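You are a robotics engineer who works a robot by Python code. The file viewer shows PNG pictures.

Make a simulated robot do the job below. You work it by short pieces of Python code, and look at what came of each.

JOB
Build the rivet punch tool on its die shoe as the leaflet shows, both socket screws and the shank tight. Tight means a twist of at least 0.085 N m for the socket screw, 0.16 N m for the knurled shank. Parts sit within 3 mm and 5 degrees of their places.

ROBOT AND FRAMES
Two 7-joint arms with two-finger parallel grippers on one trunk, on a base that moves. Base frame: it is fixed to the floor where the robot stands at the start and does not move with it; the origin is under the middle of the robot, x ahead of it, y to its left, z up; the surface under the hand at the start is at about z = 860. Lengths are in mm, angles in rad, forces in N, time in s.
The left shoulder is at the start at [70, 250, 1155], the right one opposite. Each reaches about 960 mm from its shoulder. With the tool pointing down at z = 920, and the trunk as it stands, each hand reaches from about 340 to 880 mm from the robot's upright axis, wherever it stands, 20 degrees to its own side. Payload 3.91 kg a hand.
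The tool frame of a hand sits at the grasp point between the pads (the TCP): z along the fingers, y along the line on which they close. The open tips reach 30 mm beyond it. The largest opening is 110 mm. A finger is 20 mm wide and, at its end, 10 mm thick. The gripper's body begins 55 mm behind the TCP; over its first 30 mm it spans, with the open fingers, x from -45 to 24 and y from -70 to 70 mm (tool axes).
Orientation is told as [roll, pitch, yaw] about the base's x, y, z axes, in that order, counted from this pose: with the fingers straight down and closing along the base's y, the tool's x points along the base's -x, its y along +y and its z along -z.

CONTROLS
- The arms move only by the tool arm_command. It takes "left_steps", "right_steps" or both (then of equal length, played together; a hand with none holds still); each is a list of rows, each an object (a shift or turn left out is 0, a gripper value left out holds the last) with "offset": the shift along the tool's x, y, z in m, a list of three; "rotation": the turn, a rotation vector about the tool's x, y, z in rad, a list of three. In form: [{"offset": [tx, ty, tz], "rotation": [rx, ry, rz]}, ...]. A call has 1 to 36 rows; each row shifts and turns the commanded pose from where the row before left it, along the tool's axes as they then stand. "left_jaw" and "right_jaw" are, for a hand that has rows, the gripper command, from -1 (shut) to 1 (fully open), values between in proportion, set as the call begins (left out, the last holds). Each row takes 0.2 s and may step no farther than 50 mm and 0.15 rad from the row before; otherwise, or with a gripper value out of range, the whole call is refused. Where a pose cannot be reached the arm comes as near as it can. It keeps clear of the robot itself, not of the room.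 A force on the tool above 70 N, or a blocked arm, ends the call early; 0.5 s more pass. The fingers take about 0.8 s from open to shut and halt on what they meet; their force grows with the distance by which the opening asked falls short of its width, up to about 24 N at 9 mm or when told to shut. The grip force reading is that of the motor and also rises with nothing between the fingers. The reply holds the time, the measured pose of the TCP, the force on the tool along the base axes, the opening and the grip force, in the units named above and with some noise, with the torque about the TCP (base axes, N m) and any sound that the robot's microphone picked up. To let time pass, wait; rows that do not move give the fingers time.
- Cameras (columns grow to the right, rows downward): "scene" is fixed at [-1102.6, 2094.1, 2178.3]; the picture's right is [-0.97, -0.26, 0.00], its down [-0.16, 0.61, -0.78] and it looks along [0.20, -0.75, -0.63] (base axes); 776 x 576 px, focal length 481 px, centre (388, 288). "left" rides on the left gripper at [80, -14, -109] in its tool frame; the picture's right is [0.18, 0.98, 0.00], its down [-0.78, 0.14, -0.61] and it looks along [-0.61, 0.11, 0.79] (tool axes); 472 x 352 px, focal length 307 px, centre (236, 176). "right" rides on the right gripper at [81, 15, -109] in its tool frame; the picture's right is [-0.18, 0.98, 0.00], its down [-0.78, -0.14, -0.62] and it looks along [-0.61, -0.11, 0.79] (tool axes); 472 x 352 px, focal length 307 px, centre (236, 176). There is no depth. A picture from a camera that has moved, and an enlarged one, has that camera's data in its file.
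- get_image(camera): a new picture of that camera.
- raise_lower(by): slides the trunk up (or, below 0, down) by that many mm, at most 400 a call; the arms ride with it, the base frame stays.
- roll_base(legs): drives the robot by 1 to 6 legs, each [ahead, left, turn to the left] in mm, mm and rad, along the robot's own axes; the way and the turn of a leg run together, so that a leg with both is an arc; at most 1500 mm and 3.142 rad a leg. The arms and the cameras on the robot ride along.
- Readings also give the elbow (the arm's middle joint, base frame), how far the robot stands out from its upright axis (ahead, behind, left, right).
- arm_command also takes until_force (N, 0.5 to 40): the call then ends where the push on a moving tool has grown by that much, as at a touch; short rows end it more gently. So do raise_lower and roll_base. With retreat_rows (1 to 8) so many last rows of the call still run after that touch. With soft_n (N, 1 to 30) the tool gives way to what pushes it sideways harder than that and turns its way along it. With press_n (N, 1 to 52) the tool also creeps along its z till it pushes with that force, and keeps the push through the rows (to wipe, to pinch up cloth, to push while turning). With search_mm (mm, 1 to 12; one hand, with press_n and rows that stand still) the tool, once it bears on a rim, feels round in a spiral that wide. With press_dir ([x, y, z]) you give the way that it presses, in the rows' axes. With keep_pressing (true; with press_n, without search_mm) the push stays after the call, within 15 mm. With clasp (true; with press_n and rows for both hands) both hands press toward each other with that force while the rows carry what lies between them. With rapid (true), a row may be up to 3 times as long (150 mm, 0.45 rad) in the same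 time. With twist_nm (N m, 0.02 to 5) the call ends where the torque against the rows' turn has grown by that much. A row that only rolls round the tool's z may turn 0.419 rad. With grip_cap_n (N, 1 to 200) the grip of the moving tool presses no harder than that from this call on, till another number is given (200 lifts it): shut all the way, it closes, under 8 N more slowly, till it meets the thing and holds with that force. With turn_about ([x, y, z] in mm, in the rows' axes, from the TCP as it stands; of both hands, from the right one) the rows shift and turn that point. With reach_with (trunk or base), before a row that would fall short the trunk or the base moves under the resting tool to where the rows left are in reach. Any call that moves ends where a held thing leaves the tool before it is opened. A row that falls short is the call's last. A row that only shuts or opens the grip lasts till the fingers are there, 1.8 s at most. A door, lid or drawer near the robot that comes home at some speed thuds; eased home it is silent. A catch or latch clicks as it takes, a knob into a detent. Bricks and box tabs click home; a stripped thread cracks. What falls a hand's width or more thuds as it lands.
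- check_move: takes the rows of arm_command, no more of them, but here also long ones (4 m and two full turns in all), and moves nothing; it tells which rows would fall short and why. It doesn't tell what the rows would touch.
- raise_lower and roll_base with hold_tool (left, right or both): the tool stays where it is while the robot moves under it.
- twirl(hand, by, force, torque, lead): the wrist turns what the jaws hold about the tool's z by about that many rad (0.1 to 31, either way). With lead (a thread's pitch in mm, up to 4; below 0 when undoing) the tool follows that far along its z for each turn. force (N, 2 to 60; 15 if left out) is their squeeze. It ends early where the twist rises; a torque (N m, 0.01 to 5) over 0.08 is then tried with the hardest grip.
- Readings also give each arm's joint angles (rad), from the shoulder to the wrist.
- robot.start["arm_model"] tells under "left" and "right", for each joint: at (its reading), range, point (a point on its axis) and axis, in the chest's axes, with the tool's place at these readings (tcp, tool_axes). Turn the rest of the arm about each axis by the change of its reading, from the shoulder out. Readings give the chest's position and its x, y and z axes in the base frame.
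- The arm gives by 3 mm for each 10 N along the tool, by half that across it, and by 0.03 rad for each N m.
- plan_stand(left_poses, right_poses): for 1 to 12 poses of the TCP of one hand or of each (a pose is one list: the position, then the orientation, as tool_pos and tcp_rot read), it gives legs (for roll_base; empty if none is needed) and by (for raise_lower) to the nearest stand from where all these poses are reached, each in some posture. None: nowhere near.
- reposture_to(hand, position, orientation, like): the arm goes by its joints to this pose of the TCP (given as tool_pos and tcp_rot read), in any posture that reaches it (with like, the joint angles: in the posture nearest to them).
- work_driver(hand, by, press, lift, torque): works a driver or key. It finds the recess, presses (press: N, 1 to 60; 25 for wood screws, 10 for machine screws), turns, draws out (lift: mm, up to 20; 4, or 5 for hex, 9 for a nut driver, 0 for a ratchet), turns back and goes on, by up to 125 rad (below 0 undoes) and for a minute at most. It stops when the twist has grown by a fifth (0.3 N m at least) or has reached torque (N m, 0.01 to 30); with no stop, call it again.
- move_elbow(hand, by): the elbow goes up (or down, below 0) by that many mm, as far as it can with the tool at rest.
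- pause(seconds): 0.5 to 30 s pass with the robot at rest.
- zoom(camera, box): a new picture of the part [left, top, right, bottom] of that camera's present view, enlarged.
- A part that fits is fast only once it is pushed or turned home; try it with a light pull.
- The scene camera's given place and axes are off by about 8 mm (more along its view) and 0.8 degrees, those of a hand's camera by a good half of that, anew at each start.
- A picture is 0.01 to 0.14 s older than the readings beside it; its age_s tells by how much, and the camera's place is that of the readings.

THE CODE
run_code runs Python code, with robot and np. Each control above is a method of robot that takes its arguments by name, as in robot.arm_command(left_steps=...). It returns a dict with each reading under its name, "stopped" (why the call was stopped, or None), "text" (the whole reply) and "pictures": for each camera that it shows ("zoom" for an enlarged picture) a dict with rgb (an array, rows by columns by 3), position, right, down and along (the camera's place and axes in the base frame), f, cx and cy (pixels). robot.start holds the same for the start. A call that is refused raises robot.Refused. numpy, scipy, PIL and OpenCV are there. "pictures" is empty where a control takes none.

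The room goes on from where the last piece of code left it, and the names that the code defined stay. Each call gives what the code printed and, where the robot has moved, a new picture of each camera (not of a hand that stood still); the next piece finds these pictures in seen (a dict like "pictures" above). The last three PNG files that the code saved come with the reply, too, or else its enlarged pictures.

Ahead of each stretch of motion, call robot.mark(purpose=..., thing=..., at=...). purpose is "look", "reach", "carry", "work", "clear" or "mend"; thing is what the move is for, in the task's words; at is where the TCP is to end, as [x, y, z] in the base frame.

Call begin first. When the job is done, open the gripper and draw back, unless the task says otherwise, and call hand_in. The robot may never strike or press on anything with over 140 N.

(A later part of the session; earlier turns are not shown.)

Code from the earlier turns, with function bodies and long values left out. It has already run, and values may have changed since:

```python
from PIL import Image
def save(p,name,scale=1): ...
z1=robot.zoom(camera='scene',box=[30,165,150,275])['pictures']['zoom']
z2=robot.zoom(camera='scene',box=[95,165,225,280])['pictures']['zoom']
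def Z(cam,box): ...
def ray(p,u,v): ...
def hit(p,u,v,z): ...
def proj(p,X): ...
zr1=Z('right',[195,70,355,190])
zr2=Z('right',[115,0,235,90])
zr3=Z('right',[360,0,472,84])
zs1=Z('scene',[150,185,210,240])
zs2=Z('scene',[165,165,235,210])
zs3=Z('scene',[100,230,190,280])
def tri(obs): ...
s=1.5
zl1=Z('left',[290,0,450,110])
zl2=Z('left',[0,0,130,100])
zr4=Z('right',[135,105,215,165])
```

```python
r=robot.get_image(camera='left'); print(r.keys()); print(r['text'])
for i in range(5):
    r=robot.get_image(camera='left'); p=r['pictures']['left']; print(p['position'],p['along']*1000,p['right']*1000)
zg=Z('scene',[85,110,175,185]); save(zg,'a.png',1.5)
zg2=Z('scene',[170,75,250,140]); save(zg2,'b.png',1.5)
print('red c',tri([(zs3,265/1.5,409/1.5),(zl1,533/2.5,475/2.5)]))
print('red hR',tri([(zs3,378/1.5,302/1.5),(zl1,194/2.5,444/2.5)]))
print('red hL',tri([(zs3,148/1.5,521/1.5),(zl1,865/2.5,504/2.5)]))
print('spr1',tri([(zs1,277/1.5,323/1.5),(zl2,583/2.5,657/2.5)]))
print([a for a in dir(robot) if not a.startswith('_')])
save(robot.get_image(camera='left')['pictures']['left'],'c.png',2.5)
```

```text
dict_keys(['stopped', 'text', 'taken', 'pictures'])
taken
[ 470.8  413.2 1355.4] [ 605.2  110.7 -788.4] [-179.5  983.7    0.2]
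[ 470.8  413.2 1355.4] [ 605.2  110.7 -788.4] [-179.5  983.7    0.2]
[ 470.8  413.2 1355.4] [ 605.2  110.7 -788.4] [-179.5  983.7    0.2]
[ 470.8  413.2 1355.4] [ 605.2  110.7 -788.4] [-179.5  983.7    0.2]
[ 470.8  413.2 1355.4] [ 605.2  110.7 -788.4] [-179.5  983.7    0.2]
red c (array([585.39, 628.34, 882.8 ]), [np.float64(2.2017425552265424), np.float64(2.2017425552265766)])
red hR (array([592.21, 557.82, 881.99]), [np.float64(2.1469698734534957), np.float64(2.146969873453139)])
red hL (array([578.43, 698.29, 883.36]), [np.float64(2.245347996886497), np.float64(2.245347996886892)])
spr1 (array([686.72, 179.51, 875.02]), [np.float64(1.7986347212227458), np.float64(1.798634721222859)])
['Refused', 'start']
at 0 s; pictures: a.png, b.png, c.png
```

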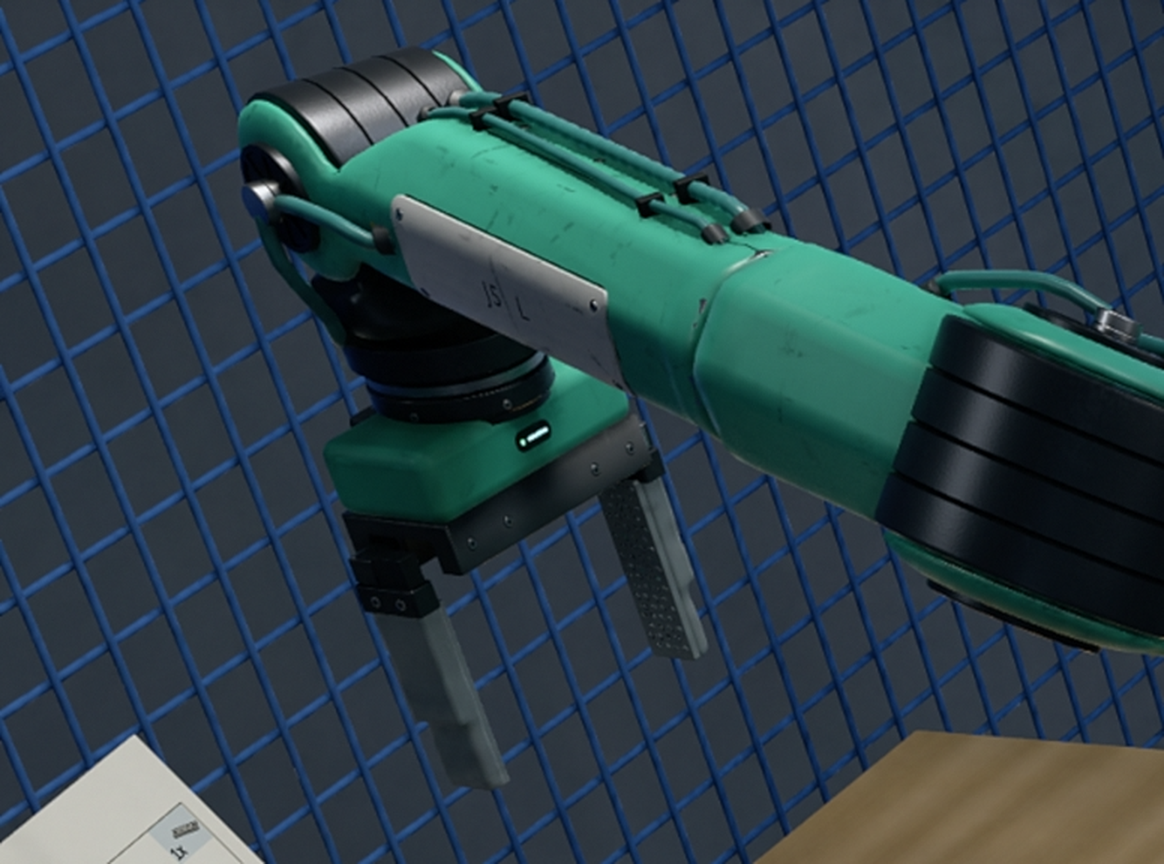

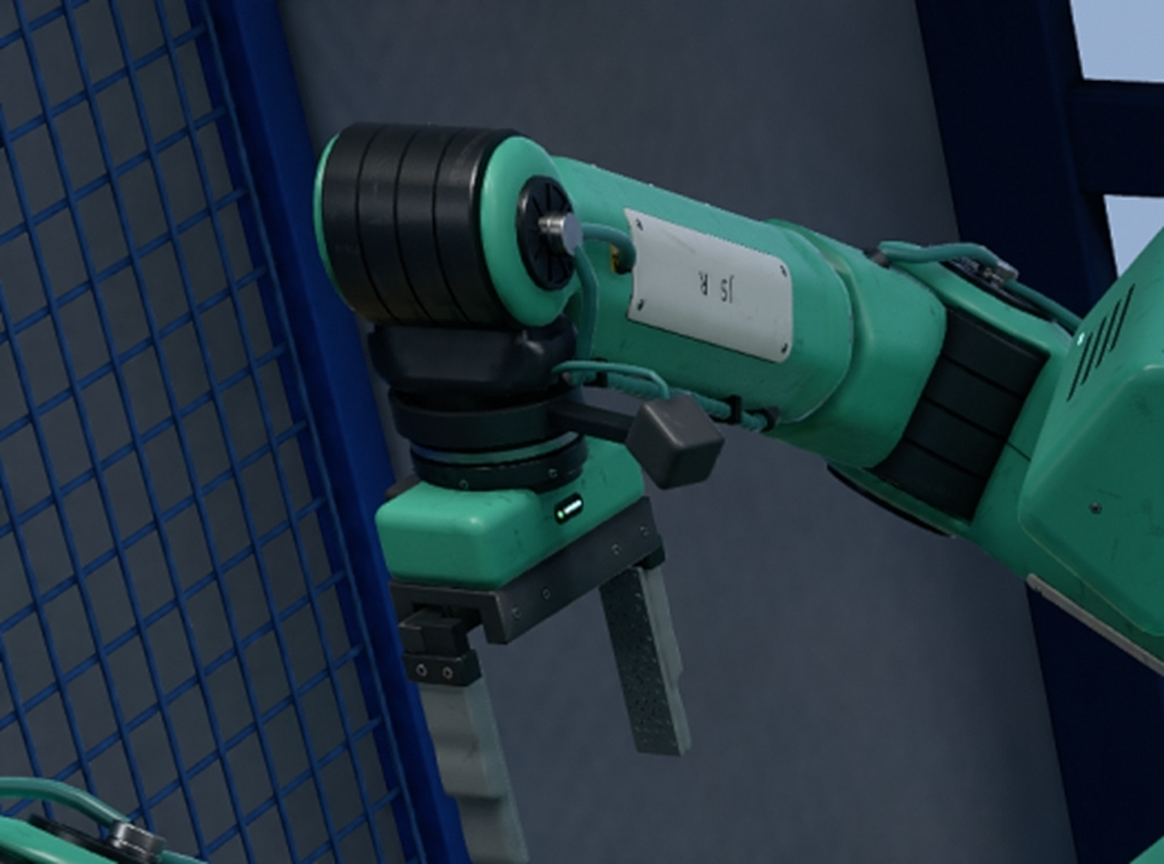

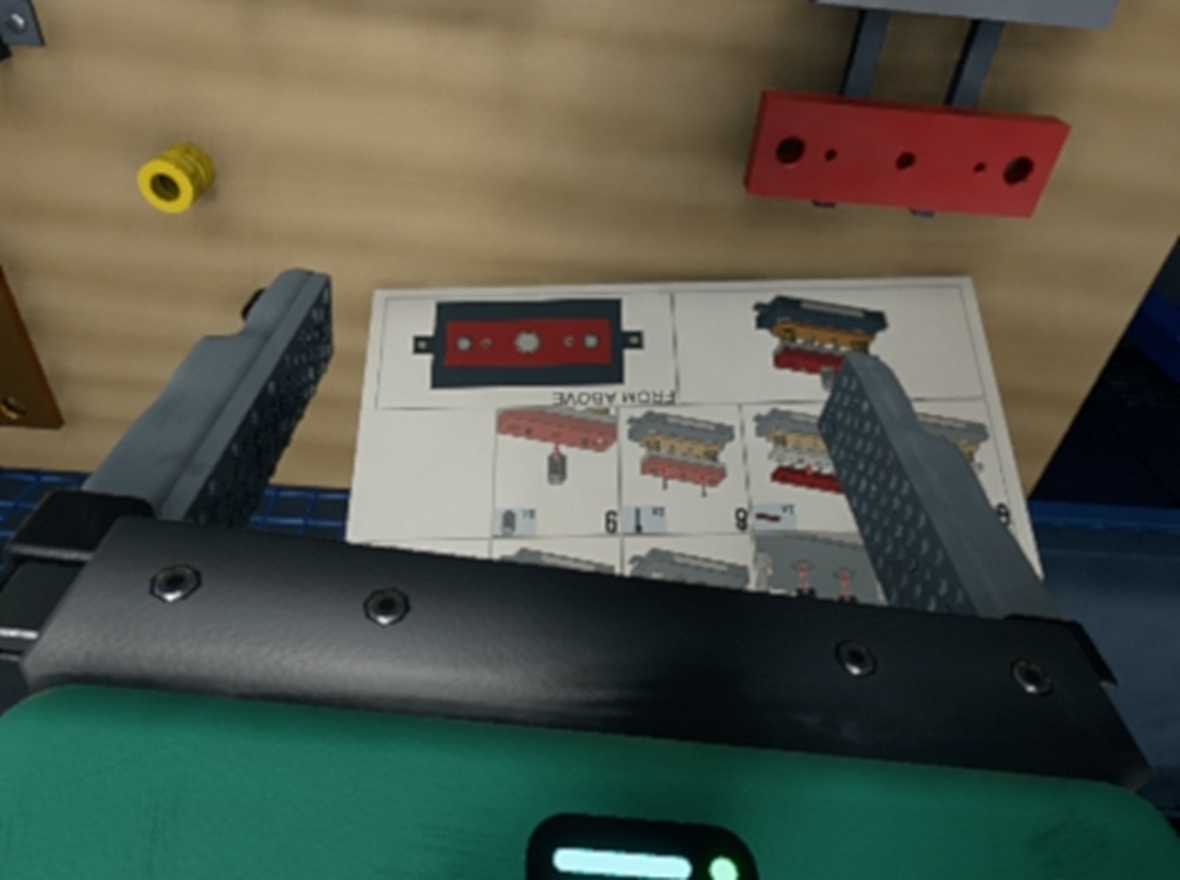

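```python
from scipy.spatial.transform import Rotation as Rot, Slerp
from scipy.optimize import least_squares
from scipy.ndimage import map_coordinates, gaussian_filter, gaussian_filter1d
from PIL import ImageDraw
R0=np.diag([-1.,1,-1])
def Rt(rpy): return Rot.from_euler('xyz',rpy).as_matrix()@R0
def Ry_(deg): return Rt([0,0,np.radians(deg)])
def rpy_of(R): return Rot.from_matrix(R@R0.T).as_euler('xyz')
def camR(p):
    M=np.stack([p['right'],p['down'],p['along']],1);u,s,vt=np.linalg.svd(M);return u@vt
PAIRS={'left':[],'right':[]}
MN={}
def logpair(r,h,p=None):
    if p is None: p=robot.get_image(camera=h)['pictures'][h]
    R=Rt(r[h+'_tcp_rot']);t=np.array(r[h+'_tool_pos'])
    PAIRS[h].append((R.T@(p['position']-t),R.T@camR(p)))
for h in ('left','right'): logpair(robot.start,h,robot.start['pictures'][h])
MN['left']=(np.array([80.,-14.3,-109.2]),Rt([0,0,0.001]).T@camR(robot.start['pictures']['left']))
MN['right']=(np.array([81.2,15.3,-108.9]),Rt([0,0,0]).T@camR(robot.start['pictures']['right']))
def tool_of(p,h):
    R=camR(p)@MN[h][1].T; return p['position']-R@MN[h][0],R
def pose(h):
    return tool_of(robot.get_image(camera=h)['pictures'][h],h)
def over(p,name,polys=[],pts=[],scale=2.5):
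    im=Image.fromarray(p['rgb']);im=im.resize((int(im.width*scale),int(im.height*scale)),Image.LANCZOS);d=ImageDraw.Draw(im)
    for P in polys:
        q=proj(p,np.array(P))*scale; d.line([tuple(a) for a in q],fill=(0,255,0),width=1)
    for X in pts:
        u,v=proj(p,X)*scale; d.line([u-6,v,u+6,v],fill=(255,0,255)); d.line([u,v-6,u,v+6],fill=(255,0,255))
    im.save(name); return im
def fingers(t,R,w):
    out=[]
    for s in (-1,1):
        y=s*w/2
        out.append([t+R@np.array(a) for a in [(10,y,0),(10,y,30),(-10,y,30),(-10,y,0)]])
        out.append([t+R@np.array(a) for a in [(10,y,30),(10,y+s*10,30),(10,y+s*10,20)]])
    return out
t,R=pose('left');print(t,rpy_of(R))
fa=Z('left',[80,95,160,155]);over(fa,'a.png',fingers(t,R,109.8))
fb=Z('left',[305,130,385,190]);over(fb,'b.png',fingers(t,R,109.8))
```

```text
[ 550.79  427.58 1246.2 ] [0. 0. 0.]
at 0 s; pictures: a.png, b.png
```

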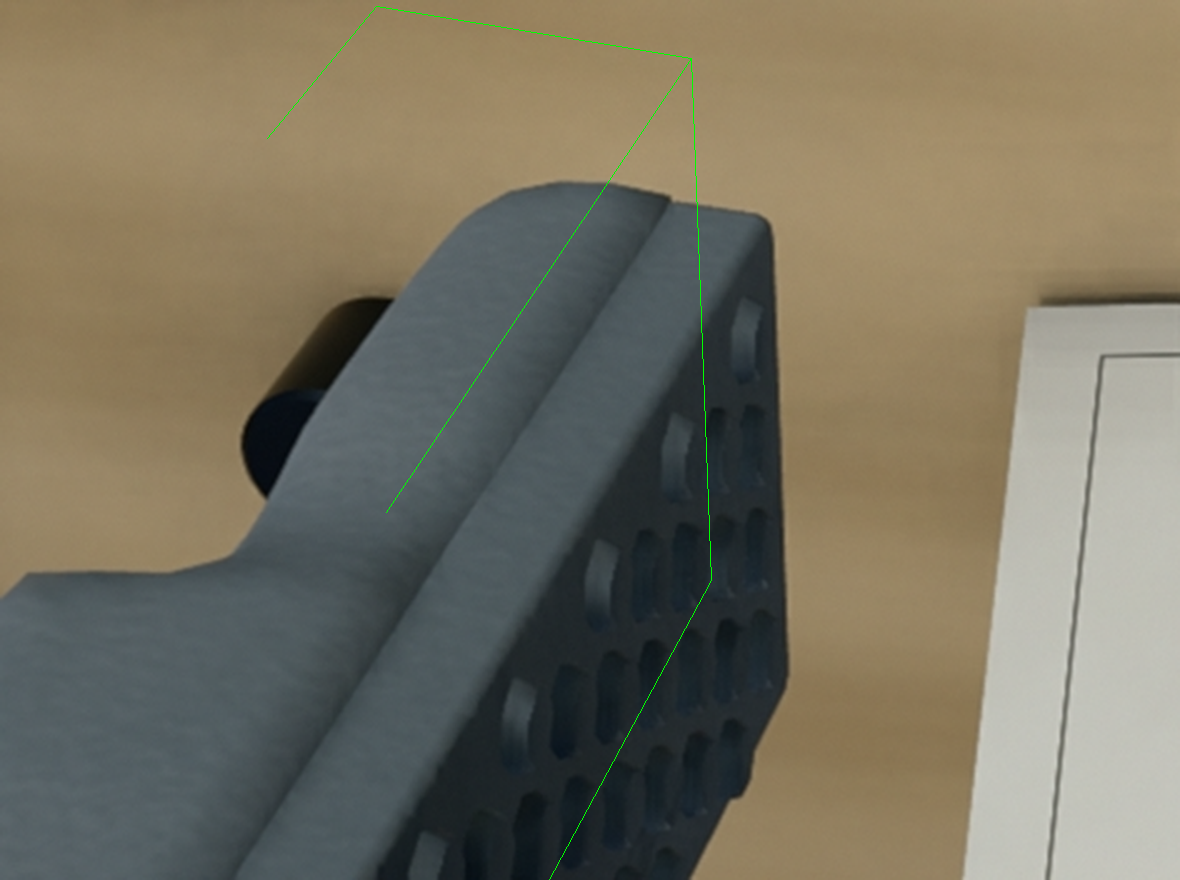

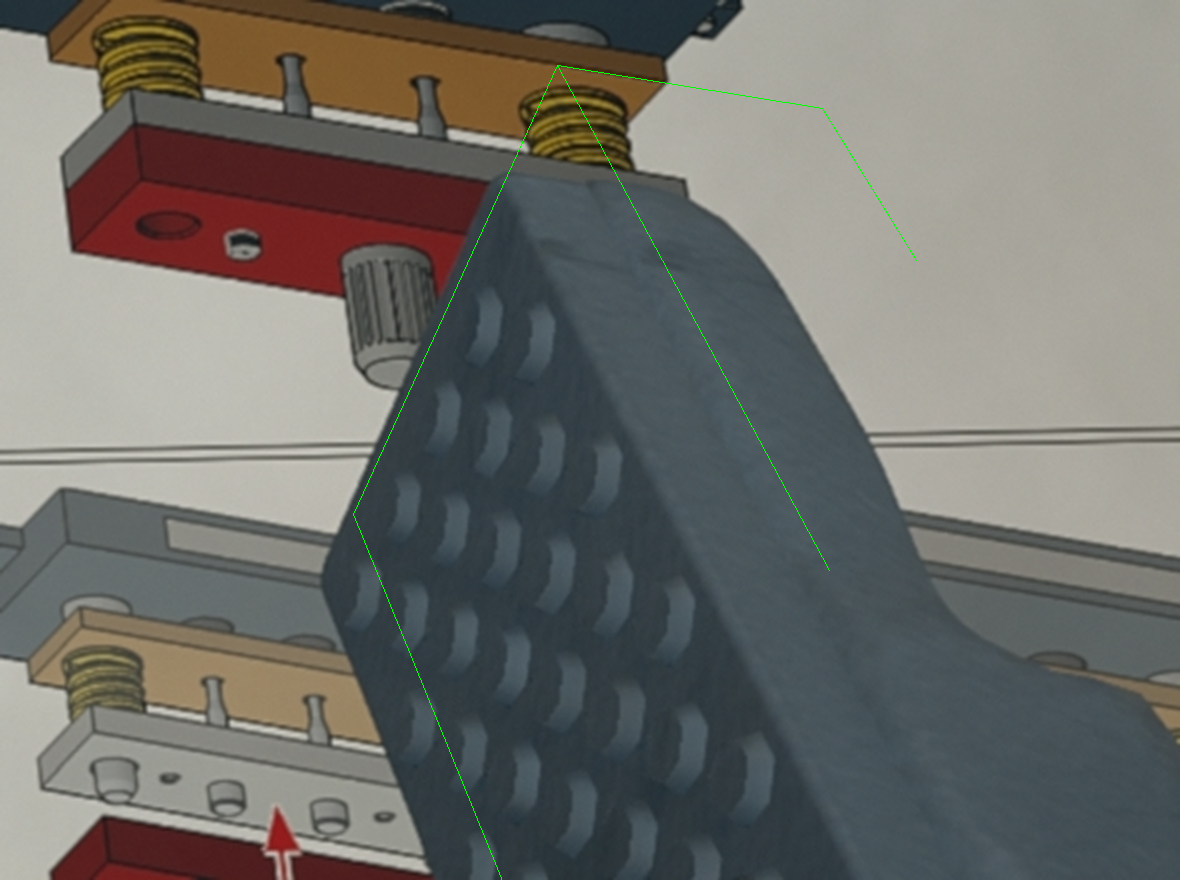

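```python
CAL={'left':np.zeros(6),'right':np.zeros(6),'scene':np.zeros(6)}  # shift (camera axes, mm), rotvec (camera axes)
def cor(p,cam,c=None):
    c=CAL[cam] if c is None else c
    if '_R' not in p: p['_R']=camR(p)
    R=p['_R'];R2=R@Rot.from_rotvec(c[3:]).as_matrix()
    return dict(rgb=p['rgb'],f=p['f'],cx=p['cx'],cy=p['cy'],position=p['position']+R@c[:3],right=R2[:,0],down=R2[:,1],along=R2[:,2])
OBS=[]  # (cam,pic,name,u,v,sigma_px)
FIX=[]  # (cam,pic,X world,u,v,sigma)
def ob(cam,p,name,u,v,s,sig=1.0): OBS.append((cam,p,name,u/s,v/s,sig))
for n,a,b in [('postR',(zs1,629,212),(zr3,1109,415)),('holeR',(zs1,630,530),(zr3,1098,124)),('shoeFR',(zs1,602,394),(zr3,425,693)),('punch1',(zs1,624,93),(zr1,969,401)),('punch2',(zs1,680,41),(zr1,784,445)),('rackFL',(zs1,559,192),(zr1,1061,393)),('rackNL',(zs1,663,199),(zr1,1048,241)),('brownN',(zs1,403,140),(zr1,745,768)),('shank',(zs2,514,237),(zr1,259,607)),('rackNR',(zs2,627,320),(zr1,141,462))]:
    ob('scene',a[0],n,a[1],a[2],1.5); ob('right',b[0],n,b[1],b[2],2.5)
for n,a,b in [('redC',(zs3,265,409),(zl1,533,475)),('redR',(zs3,378,302),(zl1,194,444)),('redL',(zs3,148,521),(zl1,865,504)),('spr1',(zs1,277,323),(zl2,583,657)),('leafBR',(z1,957,436),(fa,1028,308)),('leafBL',(z1,625,803),(zl1,724,817)),('tabFL',(zs1,581,328),(zl2,150,163))]:
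    ob('scene',a[0],n,a[1],a[2],1.5); ob('left',b[0],n,b[1],b[2],2.5)
ob('right',zr1,'tabFL',1109,260,2.5)
t,R=pose('left')
for p,X,u,v in [(fa,(10,-55,30),772,214),(fa,(-10,-55,30),789,682),(fb,(10,55,30),497,168),(fb,(-10,55,30),319,582)]:
    FIX.append(('left',p,t+R@np.array(X),u/2.5,v/2.5,8.))
PT={}
def bundle(verbose=True):
    names=sorted({o[2] for o in OBS if sum(q[2]==o[2] for q in OBS)>1})
    cams=['left','right','scene']
    x0=[CAL[c] for c in cams]+[tri([(cor(o[1],o[0]),o[3],o[4]) for o in OBS if o[2]==n])[0] for n in names]
    x0=np.concatenate(x0); use=[o for o in OBS if o[2] in names]
    pri={'left':[5]*3+[.009]*3,'right':[5]*3+[.009]*3,'scene':[8,8,16]+[.014]*3}
    def f(x):
        C={c:x[6*i:6*i+6] for i,c in enumerate(cams)};P={n:x[18+3*i:21+3*i] for i,n in enumerate(names)}
        cache={};r=[]
        def cc(p,c):
            if id(p) not in cache: cache[id(p)]=cor(p,c,C[c])
            return cache[id(p)]
        for c,p,n,u,v,s in use: r.append((proj(cc(p,c),P[n])-(u,v))/s)
        for c,p,X,u,v,s in FIX: r.append((proj(cc(p,c),X)-(u,v))/s)
        for c in cams: r.append(C[c]/pri[c])
        return np.concatenate(r)
    s=least_squares(f,x0,x_scale='jac');x=s.x
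    sd=np.sqrt(np.diag(np.linalg.inv(s.jac.T@s.jac)))
    for i,c in enumerate(cams):
        CAL[c]=x[6*i:6*i+6]; print(c,CAL[c][:3],np.degrees(CAL[c][3:]),'sd',sd[6*i:6*i+3],np.degrees(sd[6*i+3:6*i+6]))
    for i,n in enumerate(names):
        PT[n]=x[18+3*i:21+3*i]
        if verbose: print(n,PT[n],'sd',sd[18+3*i:21+3*i],'res',' '.join('%s%.1f'%(o[0][0],np.linalg.norm(s.fun[2*k:2*k+2])) for k,o in enumerate(use) if o[2]==n))
    print('fix res',s.fun[2*len(use):2*len(use)+2*len(FIX)])
bundle()
t,R=pose('right')
ga=Z('right',[80,115,160,175]);over(cor(ga,'right'),'a.png',fingers(t,R,109.8))
gb=Z('right',[325,75,405,135]);over(cor(gb,'right'),'b.png',fingers(t,R,109.8))
```

```text
left [-0.24 -2.09 -7.04] [ 0.29 -0.08  0.36] sd [1.27 1.25 1.08] [0.41 0.37 0.22]
right [-2.62  3.54  1.06] [-0.37 -0.38  0.13] sd [3.81 3.48 3.62] [0.29 0.38 0.23]
scene [ 1.15 -1.55  5.66] [ 0.18 -0.06  0.15] sd [ 7.32  7.68 13.78] [0.2  0.2  0.28]
brownN [745.46  18.59 869.18] sd [3.63 3.69 4.97] res s0.1 r0.1
holeR [485.77 264.2  886.36] sd [2.71 2.92 4.15] res s0.5 r0.4
leafBL [652.51 716.5  866.07] sd [3.27 3.6  3.48] res s0.4 l0.3
leafBR [736.76 305.89 862.08] sd [3.61 2.56 4.32] res s0.2 l0.1
postR [489.6  216.35 978.45] sd [2.54 2.79 3.77] res s0.3 r0.2
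punch1 [603.48  66.73 930.86] sd [2.9  3.1  4.34] res s0.7 r0.8
punch2 [607.13  26.98 930.69] sd [2.98 3.23 4.45] res s0.6 r0.7
rackFL [620.84  93.09 903.82] sd [2.95 3.11 4.43] res s0.2 r0.2
rackNL [581.93  89.34 904.43] sd [2.85 3.07 4.39] res s0.3 r0.4
rackNR [ 600.5  -117.46  903.66] sd [3.36 4.06 5.15] res s0.2 r0.2
redC [578.15 624.89 895.34] sd [2.73 3.   3.23] res s0.1 l0.1
redL [571.83 694.18 895.27] sd [2.91 3.39 3.16] res s0.1 l0.1
redR [584.22 555.22 895.31] sd [2.6  2.63 3.35] res s0.3 l0.3
shank [617.87 -92.26 944.87] sd [3.34 3.85 4.86] res s0.5 r0.6
shoeFR [547.31 187.34 886.25] sd [2.75 2.93 4.28] res s0.3 r0.3
spr1 [669.93 188.04 896.51] sd [3.06 2.78 4.39] res s0.2 l0.1
tabFL [610.98 114.33 863.06] sd [2.88 3.14 4.5 ] res s0.5 l0.1 r0.6
fix res [-0.1  -0.54 -0.13  0.64  0.31 -0.35 -0.23  0.31]
at 0 s; pictures: a.png, b.png
```

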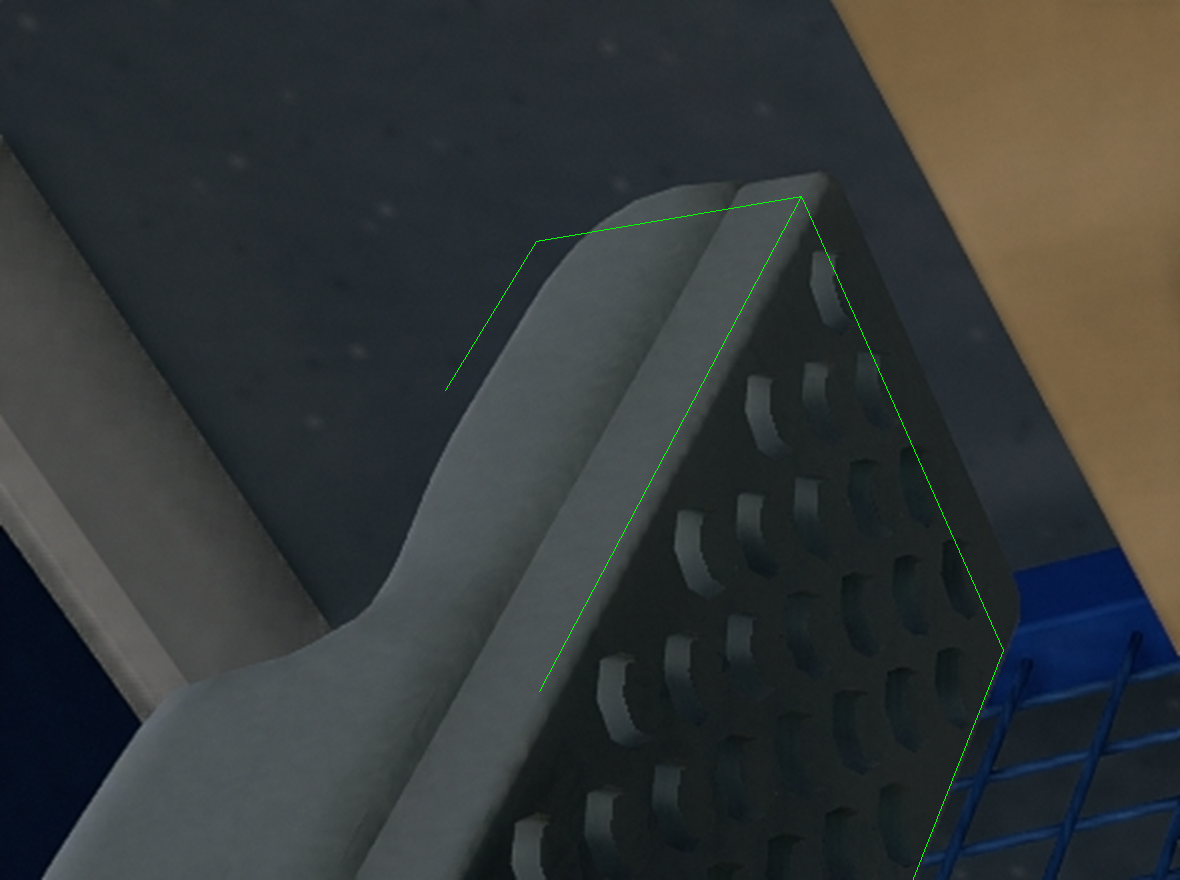

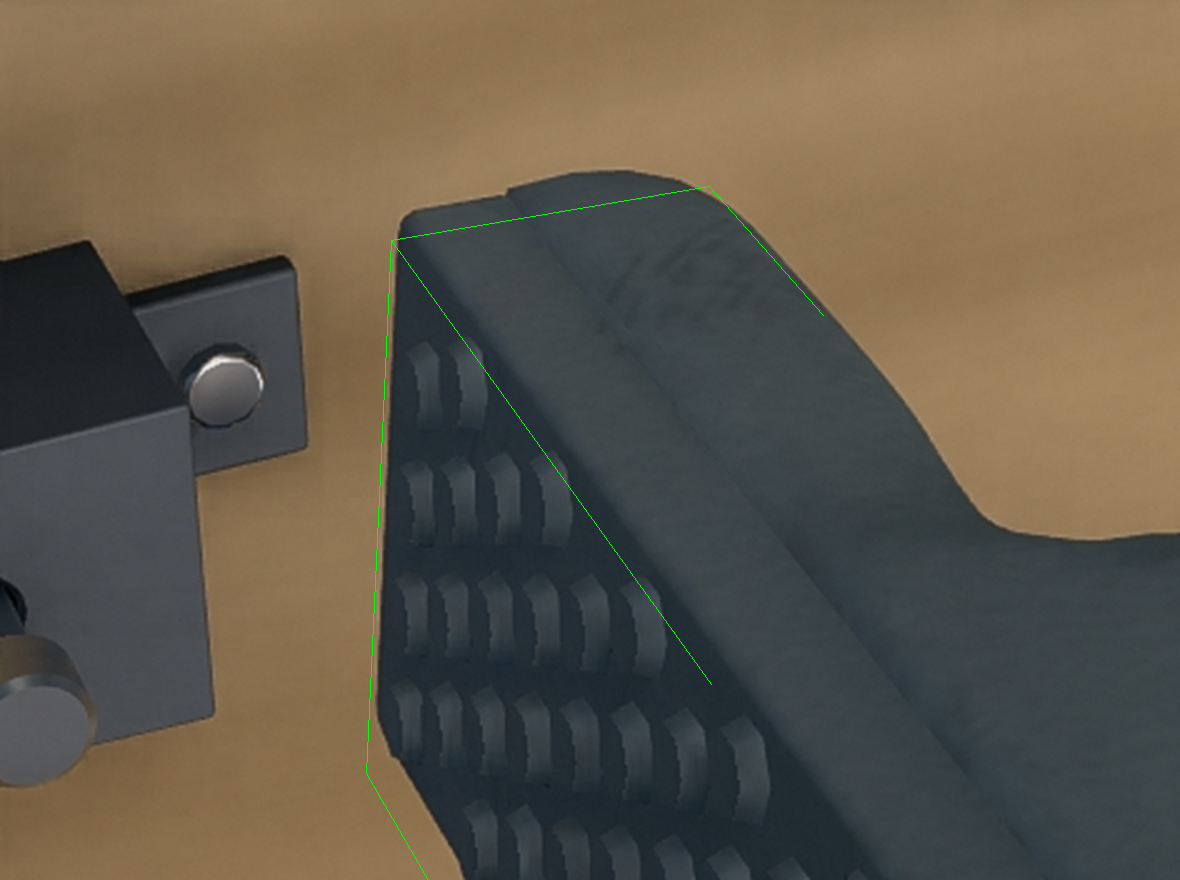

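```python
for p,X,u,v in [(ga,(10,-55,30),829,168),(ga,(-10,-55,30),1024,614),(gb,(10,55,30),401,211),(gb,(-10,55,30),376,720)]:
    FIX.append(('right',p,t+R@np.array(X),u/2.5,v/2.5,8.))
bundle()
S=lambda p:cor(p,'scene')
for n,(u,v),z in [('btnA base',(455,359),860),('btnB base',(733,650),860),('spr2 base',(960,122),860),('shoe c1',(598,528),860),('shoe c2',(750,541),860),('shoe c3',(893,384),860),('brown1',(438,229),860),('brown2',(657,247),860),('brown3',(693,213),860)]:
    print(n,hit(S(z2),u/1.5,v/1.5,z))
# leaflet top corners: on the vertical plane square to its lower edge
e=PT['leafBL']-PT['leafBR'];e[2]=0;e/=np.linalg.norm(e)
for n,(u,v) in [('leafBR',(590,68)),('leafBL',(174,412))]:
    p=S(z1);d=ray(p,u/1.5,v/1.5);print(n,'top',p['position']+d*((PT[n]-p['position'])@e)/(d@e))

def plan(h,wps,step=40.,rstep=0.13,blend=30.,start=None,ease=True):
    """wps: list of (pos,R or None). Smooth rows through them; None turns are spread over the way."""
    t0,R_=pose(h) if start is None else start
    P=[t0]+[np.array(w[0],float) for w in wps];Rs=[R_]+[w[1] for w in wps]
    if Rs[-1] is None: Rs[-1]=[r for r in Rs if r is not None][-1]
    L=np.r_[0,np.cumsum([max(np.linalg.norm(b-a),1e-3) for a,b in zip(P,P[1:])])]
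    ks=[i for i,r in enumerate(Rs) if r is not None]
    sl=Slerp(L[ks],Rot.from_matrix([Rs[i] for i in ks]))
    s=np.unique(np.concatenate([np.linspace(a,b,200) for a,b in zip(L,L[1:])]))
    X=np.stack([np.interp(s,L,[p[k] for p in P]) for k in range(3)],1)
    for i in range(1,len(P)-1):
        b=min(blend,(L[i]-L[i-1])/2,(L[i+1]-L[i])/2)
        if b<0.5: continue
        A=P[i]+(P[i-1]-P[i])*b/(L[i]-L[i-1]);B=P[i]+(P[i+1]-P[i])*b/(L[i+1]-L[i])
        m=abs(s-L[i])<b;u=((s[m]-L[i]+b)/(2*b))[:,None];X[m]=(1-u)**2*A+2*u*(1-u)*P[i]+u*u*B
    Q=sl(s);dc=np.maximum(np.linalg.norm(np.diff(X,axis=0),axis=1)/step,(Q[:-1].inv()*Q[1:]).magnitude()/rstep)+1e-9
    c=np.r_[0,np.cumsum(dc)]
    if ease and c[-1]>1.5:
        n=max(int(np.ceil(c[-1]-0.9)),1);w=np.r_[.5,np.ones(n),.4]
    else: w=np.ones(max(int(np.ceil(c[-1])),1))
    cs=np.cumsum(w)/w.sum()*c[-1];rows=[];tp,Rp=t0,R_
    for ci in cs:
        si=min(np.interp(ci,c,s),L[-1]);x=np.array([np.interp(si,s,X[:,k]) for k in range(3)]);Rn=sl(si).as_matrix()
        rows.append({'offset':(Rp.T@(x-tp)/1000).tolist(),'rotation':Rot.from_matrix(Rp.T@Rn).as_rotvec().tolist()});tp,Rp=x,Rn
    return rows
LAST={}
def report(r,h):
    LAST[h]=r;logpair(r,h);t,R=pose(h)
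    print(h,'t=%.1f'%r['clock'],'pose',t,np.degrees(rpy_of(R)),'read',r[h+'_tool_pos'],'F',r[h+'_force'],'M',r[h+'_moment'],'w',r[h+'_width'],'g',r[h+'_grasp_force'],'stop:',r['stopped'])
    print('   q',r[h+'_joint angles'],'elbow',r[h+'_elbow'],'chest',r['chest position'])
    for l in r['text'].split('\n'):
        if not l.startswith(('left_','right_','clock','trunk','robot x','stands','chest')): print('   >',l)
    return r
def jaw(w): return float(np.clip(w/55-1,-1,1))
STILL={'offset':[0,0,0],'rotation':[0,0,0]}
def go(h,wps,w=None,step=40.,rstep=.13,blend=30.,still=0,ease=True,start=None,**kw):
    rows=plan(h,wps,step,rstep,blend,start=start,ease=ease)+[STILL]*still
    a={h+'_steps':rows}
    if w is not None: a[h+'_jaw']=jaw(w)
    return report(robot.arm_command(**a,**kw),h)
def grip(h,w,n=1,**kw):
    return report(robot.arm_command(**{h+'_steps':[STILL]*n,h+'_jaw':jaw(w)},**kw),h)
def chk(h,wps,**kw):
    rows=plan(h,wps,**kw);r=robot.check_move(**{h+'_steps':rows});print(len(rows),r['text'])
chk('left',[((757,232,1080),Ry_(95)),((757,232,905),Ry_(95)),((757,232,1060),Ry_(95)),((486,264,1060),Ry_(95)),((486,264,920),Ry_(95)),((486,264,1060),Ry_(95)),((420,400,1060),Ry_(5)),((355,500,1000),Ry_(-85)),((355,500,905),Ry_(-85))],step=100,rstep=.4)
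```

```text
left [ 0.11 -2.36 -7.14] [ 0.18 -0.19  0.34] sd [1.13 1.12 1.06] [0.36 0.33 0.18]
right [-3.29  5.14 -0.04] [-0.32 -0.37  0.12] sd [1.21 0.85 0.98] [0.26 0.36 0.16]
scene [ 0.67 -1.72  5.21] [ 0.2  -0.05  0.13] sd [ 7.14  7.57 12.34] [0.18 0.19 0.24]
brownN [745.93  18.12 870.08] sd [3.19 2.8  4.11] res s0.1 r0.1
holeR [485.92 264.03 887.39] sd [2.01 2.53 3.17] res s0.5 r0.4
leafBL [653.36 715.76 866.3 ] sd [3.02 3.37 3.15] res s0.4 l0.3
leafBR [737.39 305.26 862.69] sd [3.11 2.15 3.84] res s0.2 l0.1
postR [489.89 216.17 979.47] sd [1.63 2.19 2.71] res s0.4 r0.2
punch1 [603.93  66.29 931.77] sd [2.18 2.07 3.36] res s0.7 r0.8
punch2 [607.62  26.49 931.58] sd [2.27 2.08 3.48] res s0.6 r0.7
rackFL [621.25  92.69 904.74] sd [2.31 2.23 3.47] res s0.2 r0.2
rackNL [582.33  88.94 905.36] sd [2.14 2.16 3.4 ] res s0.3 r0.4
rackNR [ 601.07 -118.17  904.52] sd [2.75 2.77 4.22] res s0.3 r0.3
redC [578.86 624.23 895.72] sd [2.5  2.75 2.92] res s0.1 l0.2
redL [572.63 693.45 895.54] sd [2.67 3.13 2.86] res s0.1 l0.1
redR [584.86 554.62 895.8 ] sd [2.35 2.39 3.  ] res s0.3 l0.3
shank [618.5  -92.96 945.71] sd [2.7  2.45 3.95] res s0.5 r0.6
shoeFR [547.58 187.07 887.22] sd [2.06 2.34 3.3 ] res s0.3 r0.3
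spr1 [670.28 187.65 897.38] sd [2.56 2.23 3.62] res s0.1 l0.1
tabFL [611.35 113.98 863.97] sd [2.32 2.4  3.59] res s0.6 l0.1 r0.5
fix res [-0.09 -0.53 -0.08  0.6   0.29 -0.37 -0.24  0.27 -0.13 -0.41  0.08  0.    0.04 -0.29 -0.01  0.86]
btnA base [765.5  224.81 860.  ]
btnB base [357.58 498.25 860.  ]
spr2 base [ 613.2 -201.5  860. ]
shoe c1 [529.11 394.46 860.  ]
shoe c2 [420.96 382.71 860.  ]
shoe c3 [440.7  176.31 860.  ]
brown1 [903.14  58.78 860.  ]
brown2 [724.37  41.53 860.  ]
brown3 [729.9  -12.87 860.  ]
leafBR top [ 882.79  335.03 1125.08]
leafBL top [ 800.37  745.86 1123.82]
22 left hand would fall short: row 4, 5, 6, 7, 8 (row 4: joint 1, 2 at its end (1 is at the shoulder); short by 17.0 mm and 0.087 rad; another posture of the arm reaches the last pose; with reach_with the robot looks for a place from which the rows are in reach)
at 0 s; pictures: scene
```

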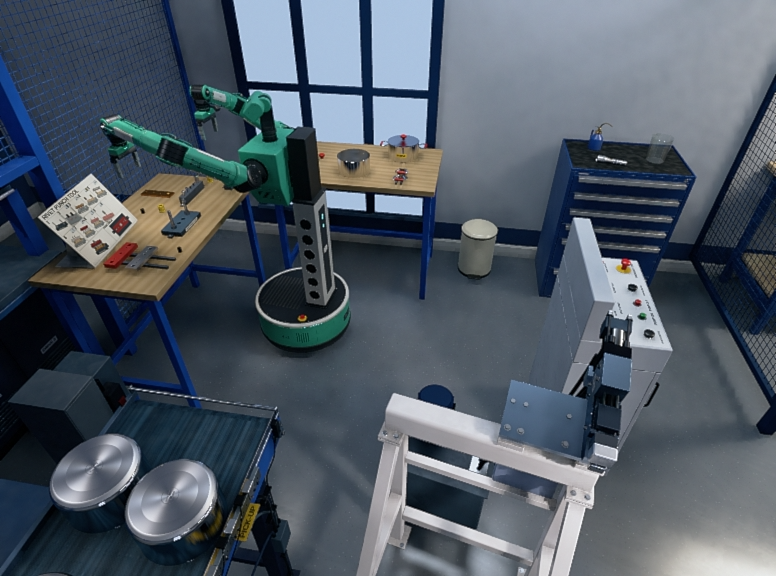

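```python
AM=robot.start['arm_model']
def fk(h,q):
    m=AM[h];T=np.eye(3);o=np.zeros(3);pts=[]
    for i in range(7):
        p=np.array(m['point'][i]);a=np.array(m['axis'][i]);a/=np.linalg.norm(a)
        pts.append(T@p+o)
        Ri=Rot.from_rotvec(a*(q[i]-m['at'][i])).as_matrix();o=o+T@(p-Ri@p);T=T@Ri
    return T@np.array(m['tcp'])+o,T@np.array(m['tool_axes']).T,pts
def ik(h,X,R,base,q0,cz=1155):
    B=Rot.from_euler('z',base[2]).as_matrix();c=np.array([base[0],base[1],cz]);Xc=B.T@(np.array(X)-c);Rc=B.T@R
    rg=np.array(AM[h]['range'])
    def f(q):
        t,Rq,p=fk(h,q);m=np.minimum(q-rg[:,0],rg[:,1]-q)
        return np.r_[t-Xc,300*Rot.from_matrix(Rq.T@Rc).as_rotvec(),3*np.exp(-m/.3),.1*(q-q0)]
    s=least_squares(f,np.clip(q0,rg[:,0]+.01,rg[:,1]-.01),bounds=(rg[:,0],rg[:,1]),max_nfev=150)
    q=s.x;return q,np.linalg.norm(s.fun[:6]),np.minimum(q-rg[:,0],rg[:,1]-q).min(),B@fk(h,q)[2][3]+c
JOBS={'left':[((358,498,905),-84),((482,305,920),-84),((490,617,905),-84),((484,285,1030),-84),((579,624,905),-84)],
'right':[((765,225,905),96),((765,225,1030),96),((486,264,1050),96),((486,264,920),96),((815,23,892),6),((670,188,910),96),((613,-201,910),96),((604,66,950),96),((618,-93,950),96),((484,285,1080),96)]}
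for base in [(0,150,.3)]:
  for h in JOBS:
    q=np.array(robot.start[h+'_joint angles'])
    for X,y in JOBS[h]:
        q,e,m,el=ik(h,X,Ry_(y),base,q);print(h,X,y,q,'err %.1f margin %.2f'%(e,m),el)
save(Z('scene',[130,180,450,420]),'a.png',1.3)
```

```text
left (358, 498, 905) -84 [-0.99  2.42  0.67  2.2   1.67 -0.94 -0.52] err 0.1 margin 0.15 [ 167.21  730.3  1311.78]
left (482, 305, 920) -84 [-1.15  2.57  1.05  2.07  1.75 -0.99 -0.4 ] err 109.1 margin 0.00 [ 233.84  695.39 1288.28]
left (490, 617, 905) -84 [-1.07  2.48  0.64  1.67  1.97 -0.97 -1.07] err 0.1 margin 0.08 [ 196.58  719.44 1296.95]
left (484, 285, 1030) -84 [-1.15  2.57  1.29  2.03  1.87 -1.22 -0.39] err 97.3 margin 0.00 [ 233.46  693.55 1292.88]
left (579, 624, 905) -84 [-1.15  2.57  0.7   1.44  2.07 -1.01 -1.2 ] err 26.6 margin 0.00 [ 232.72  698.88 1282.58]
right (765, 225, 905) 96 [ 1.98  0.25 -2.49  1.58 -1.57  0.71 -3.  ] err 151.6 margin 0.00 [ 511.65  -48.04 1295.86]
right (765, 225, 1030) 96 [ 1.95  0.43 -2.05  1.61 -1.57  1.18 -3.  ] err 174.1 margin 0.00 [ 514.19 -111.08 1284.6 ]
right (486, 264, 1050) 96 [ 1.48  0.38 -1.24  1.88 -1.56  1.88 -3.  ] err 9.8 margin 0.00 [ 536.63  -83.55 1127.69]
right (486, 264, 920) 96 [ 1.66  0.41 -1.8   1.91 -1.57  1.37 -3.  ] err 10.2 margin 0.00 [ 536.06  -93.77 1184.49]
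right (815, 23, 892) 6 [ 1.55  0.65 -1.76  1.04 -1.48  1.39 -2.57] err 0.0 margin 0.44 [ 519.25 -190.72 1146.13]
right (670, 188, 910) 96 [ 2.01  0.38 -2.4   1.8  -1.57  0.85 -3.  ] err 108.5 margin 0.00 [ 508.57  -97.29 1303.11]
right (613, -201, 910) 96 [ 2.08  1.12 -2.57  2.19 -2.08  1.16 -3.  ] err 193.8 margin 0.00 [ 402.49 -361.17 1230.58]
right (604, 66, 950) 96 [ 2.24  0.58 -2.57  2.12 -1.62  0.83 -3.  ] err 98.9 margin 0.00 [ 464.75 -188.37 1353.59]
right (618, -93, 950) 96 [ 2.22  0.93 -2.57  2.21 -1.86  1.08 -3.  ] err 153.4 margin 0.00 [ 428.4  -309.82 1291.14]
right (484, 285, 1080) 96 [ 1.49  0.3  -1.17  1.81 -1.56  1.95 -3.  ] err 7.1 margin 0.00 [ 536.76  -53.82 1132.  ]
at 0 s; pictures: a.png
```

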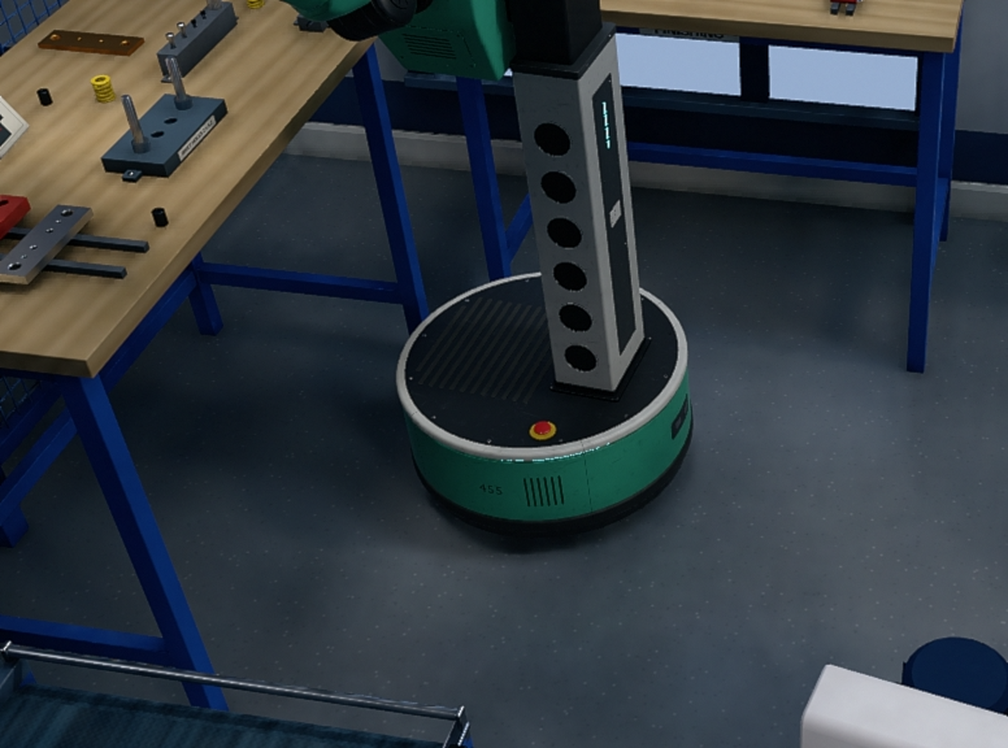

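```python
JR=[((765,225,905),-60),((486,264,1050),-84),((486,264,920),-84),((358,498,905),-84),((815,23,892),-174),((670,188,910),-84),((613,-201,910),-84),((490,617,905),-84),((579,624,905),-84),((604,66,950),-84),((618,-93,950),-84),((489,240,1090),-84)]
sc=np.array([-1102.6,2094.1,2178.3])
lp=np.array(fk('left',robot.start['left_joint angles'])[2]+[AM['left']['tcp']])
cap=np.concatenate([np.linspace(a,b,6) for a,b in zip(lp,lp[1:])]);rad=np.full(len(cap),55.)
cap=np.r_[cap,[[30,0,0],[30,80,0],[30,80,-40]]];rad=np.r_[rad,150,130,120]
tg=np.array([[489,216,900],[477,355,900],[489,216,1050],[477,355,1050]])
res=[]
for bx in range(0,161,20):
 for by in range(100,460,25):
  for hd in np.arange(-.2,.65,.1):
   B=Rot.from_euler('z',hd).as_matrix()
   for dz in range(0,301,50):
    c=np.array([bx,by,1155+dz]);sh=c+B@np.array([66,-251,0])
    d=[np.linalg.norm(np.array(X)+[0,0,190]-sh) for X,y in JR]
    if max(d)>725 or min(d)<380: continue
    C=cap@B.T+c;cl=min((np.linalg.norm(np.cross(C-sc,(t_-sc)/np.linalg.norm(t_-sc)),axis=1)-rad).min() for t_ in tg)
    res.append((cl,bx,by,hd,dz,min(d),max(d)))
res.sort(reverse=True);print(len(res));print(np.array(res[:25]))
```

```text
120
[[  1.23 120.   350.    -0.2  150.   385.1  724.98]
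 [ -2.83  20.   325.     0.2  150.   384.88 724.25]
 [-18.25   0.   300.     0.3  100.   387.38 719.03]
 [-18.87  80.   250.     0.2    0.   384.6  720.91]
 [-20.08  20.   325.     0.2   50.   391.32 701.81]
 [-21.27   0.   250.     0.4   50.   391.21 724.36]
 [-21.87   0.   400.     0.2    0.   386.51 718.84]
 [-21.93  60.   325.     0.    50.   406.14 720.98]
 [-22.15 120.   375.    -0.2    0.   383.78 690.37]
 [-22.44  20.   325.     0.1   50.   416.81 724.78]
 [-23.5   40.   325.     0.1   50.   398.74 712.03]
 [-24.71 120.   300.    -0.1   50.   389.89 723.84]
 [-25.26  40.   400.     0.     0.   399.56 723.8 ]
 [-25.56  40.   350.     0.1  150.   383.03 724.56]
 [-25.72  20.   275.     0.3    0.   392.32 711.04]
 [-26.11 100.   300.     0.    50.   382.67 716.45]
 [-26.12  20.   400.     0.1    0.   392.86 720.58]
 [-26.17  60.   375.     0.   100.   381.9  717.53]
 [-26.3    0.   275.     0.3    0.   409.23 723.08]
 [-26.83  60.   400.     0.     0.   380.59 704.22]
 [-27.64  40.   350.     0.    50.   414.96 723.59]
 [-27.74   0.   350.     0.2   50.   400.97 717.37]
 [-28.01 120.   350.    -0.2    0.   394.11 696.49]
 [-28.19  60.   325.     0.1   50.   380.88 699.61]
 [-28.22 100.   325.    -0.1   50.   395.42 716.02]]
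at 0 s; pictures: none, as the robot has not moved
```

```python
for base,cz in [((20,325,.2),1305),((30,330,.15),1290)]:
    q=np.array(robot.start['right_joint angles'])
    for X,y in JR:
        q,e,m,el=ik('right',X,Ry_(y),base,q,cz);print(X,y,q,'err %.1f margin %.2f'%(e,m),el)
    print()
print(robot.plan_stand(right_poses=[list(map(float,X))+[0,0,float(np.radians(y))] for X,y in JR])['text'])
save(Z('scene',[0,60,260,420]),'a.png',1.3)
```

```text
(765, 225, 905) -60 [ 1.32  0.52 -1.7   1.1  -1.66  1.25 -1.28] err 0.0 margin 0.76 [ 509.27  -15.6  1213.23]
(486, 264, 1050) -84 [ 1.64  0.74 -1.85  2.17 -1.65  1.35 -0.05] err 0.0 margin 0.35 [ 487.3   -97.11 1322.88]
(486, 264, 920) -84 [ 1.29  0.72 -1.81  2.04 -1.96  1.3  -0.07] err 0.0 margin 0.47 [ 479.38  -91.11 1215.48]
(358, 498, 905) -84 [ 1.22  0.05 -1.83  1.81 -1.97  1.4   0.36] err 0.0 margin 0.46 [ 502.95  164.47 1165.92]
(815, 23, 892) -174 [ 1.26  0.69 -1.63  0.84 -1.58  1.23  0.26] err 0.0 margin 0.78 [ 482.22  -81.21 1207.21]
(670, 188, 910) -84 [ 1.3   0.75 -1.72  1.54 -1.76  1.24 -0.64] err 0.0 margin 0.76 [ 475.01 -102.25 1222.48]
(613, -201, 910) -84 [ 1.01  1.4  -1.46  1.47 -1.63  1.13 -1.39] err 0.0 margin 0.88 [ 287.22 -275.72 1259.83]
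(490, 617, 905) -84 [ 1.19 -0.18 -1.65  1.15 -1.91  1.41 -0.1 ] err 0.0 margin 0.22 [ 471.26  252.65 1159.74]
(579, 624, 905) -84 [ 1.21 -0.26 -1.61  0.8  -1.86  1.38 -0.38] err 0.1 margin 0.15 [ 461.54  281.19 1172.48]
(604, 66, 950) -84 [ 1.31  1.11 -1.69  1.84 -1.78  1.27 -0.71] err 0.0 margin 0.67 [ 388.59 -213.44 1253.05]
(618, -93, 950) -84 [ 1.21  1.34 -1.57  1.68 -1.7   1.23 -1.11] err 0.0 margin 0.77 [ 314.05 -264.01 1265.05]
(489, 240, 1090) -84 [ 1.75  0.81 -1.86  2.2  -1.56  1.37 -0.1 ] err 0.0 margin 0.31 [ 469.43 -122.74 1352.83]

(765, 225, 905) -60 [ 1.35  0.47 -1.71  1.11 -1.64  1.27 -1.28] err 0.0 margin 0.74 [ 508.95  -18.14 1207.18]
(486, 264, 1050) -84 [ 1.69  0.69 -1.86  2.17 -1.61  1.35 -0.05] err 0.0 margin 0.35 [ 484.68  -97.02 1323.26]
(486, 264, 920) -84 [ 1.34  0.67 -1.83  2.06 -1.93  1.31 -0.07] err 0.0 margin 0.46 [ 479.81  -92.33 1211.32]
(358, 498, 905) -84 [ 1.24  0.01 -1.82  1.82 -1.95  1.42  0.36] err 0.0 margin 0.41 [ 503.64  163.02 1157.13]
(815, 23, 892) -174 [ 1.3   0.65 -1.65  0.86 -1.58  1.25  0.26] err 0.0 margin 0.76 [ 480.91  -85.03 1200.31]
(670, 188, 910) -84 [ 1.34  0.71 -1.74  1.55 -1.74  1.26 -0.64] err 0.0 margin 0.75 [ 474.35 -104.29 1216.42]
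(613, -201, 910) -84 [ 1.1   1.36 -1.51  1.49 -1.64  1.17 -1.39] err 0.0 margin 0.84 [ 280.96 -278.02 1245.19]
(490, 617, 905) -84 [ 1.2  -0.22 -1.65  1.17 -1.91  1.44 -0.1 ] err 0.0 margin 0.18 [ 472.14  250.95 1149.65]
(579, 624, 905) -84 [ 1.23 -0.3  -1.61  0.82 -1.86  1.4  -0.38] err 0.1 margin 0.11 [ 463.27  278.66 1163.37]
(604, 66, 950) -84 [ 1.37  1.07 -1.72  1.85 -1.76  1.29 -0.71] err 0.0 margin 0.66 [ 386.78 -215.04 1245.33]
(618, -93, 950) -84 [ 1.29  1.3  -1.62  1.69 -1.69  1.27 -1.11] err 0.0 margin 0.74 [ 310.48 -265.7  1253.43]
(489, 240, 1090) -84 [ 1.8   0.76 -1.86  2.2  -1.51  1.37 -0.11] err 0.0 margin 0.31 [ 465.53 -122.32 1353.76]

legs: [[150.0, 300.0, 0.0], [0.0, 0.0, 0.262]]
by: 0.0
at 0 s; pictures: scene, a.png
```

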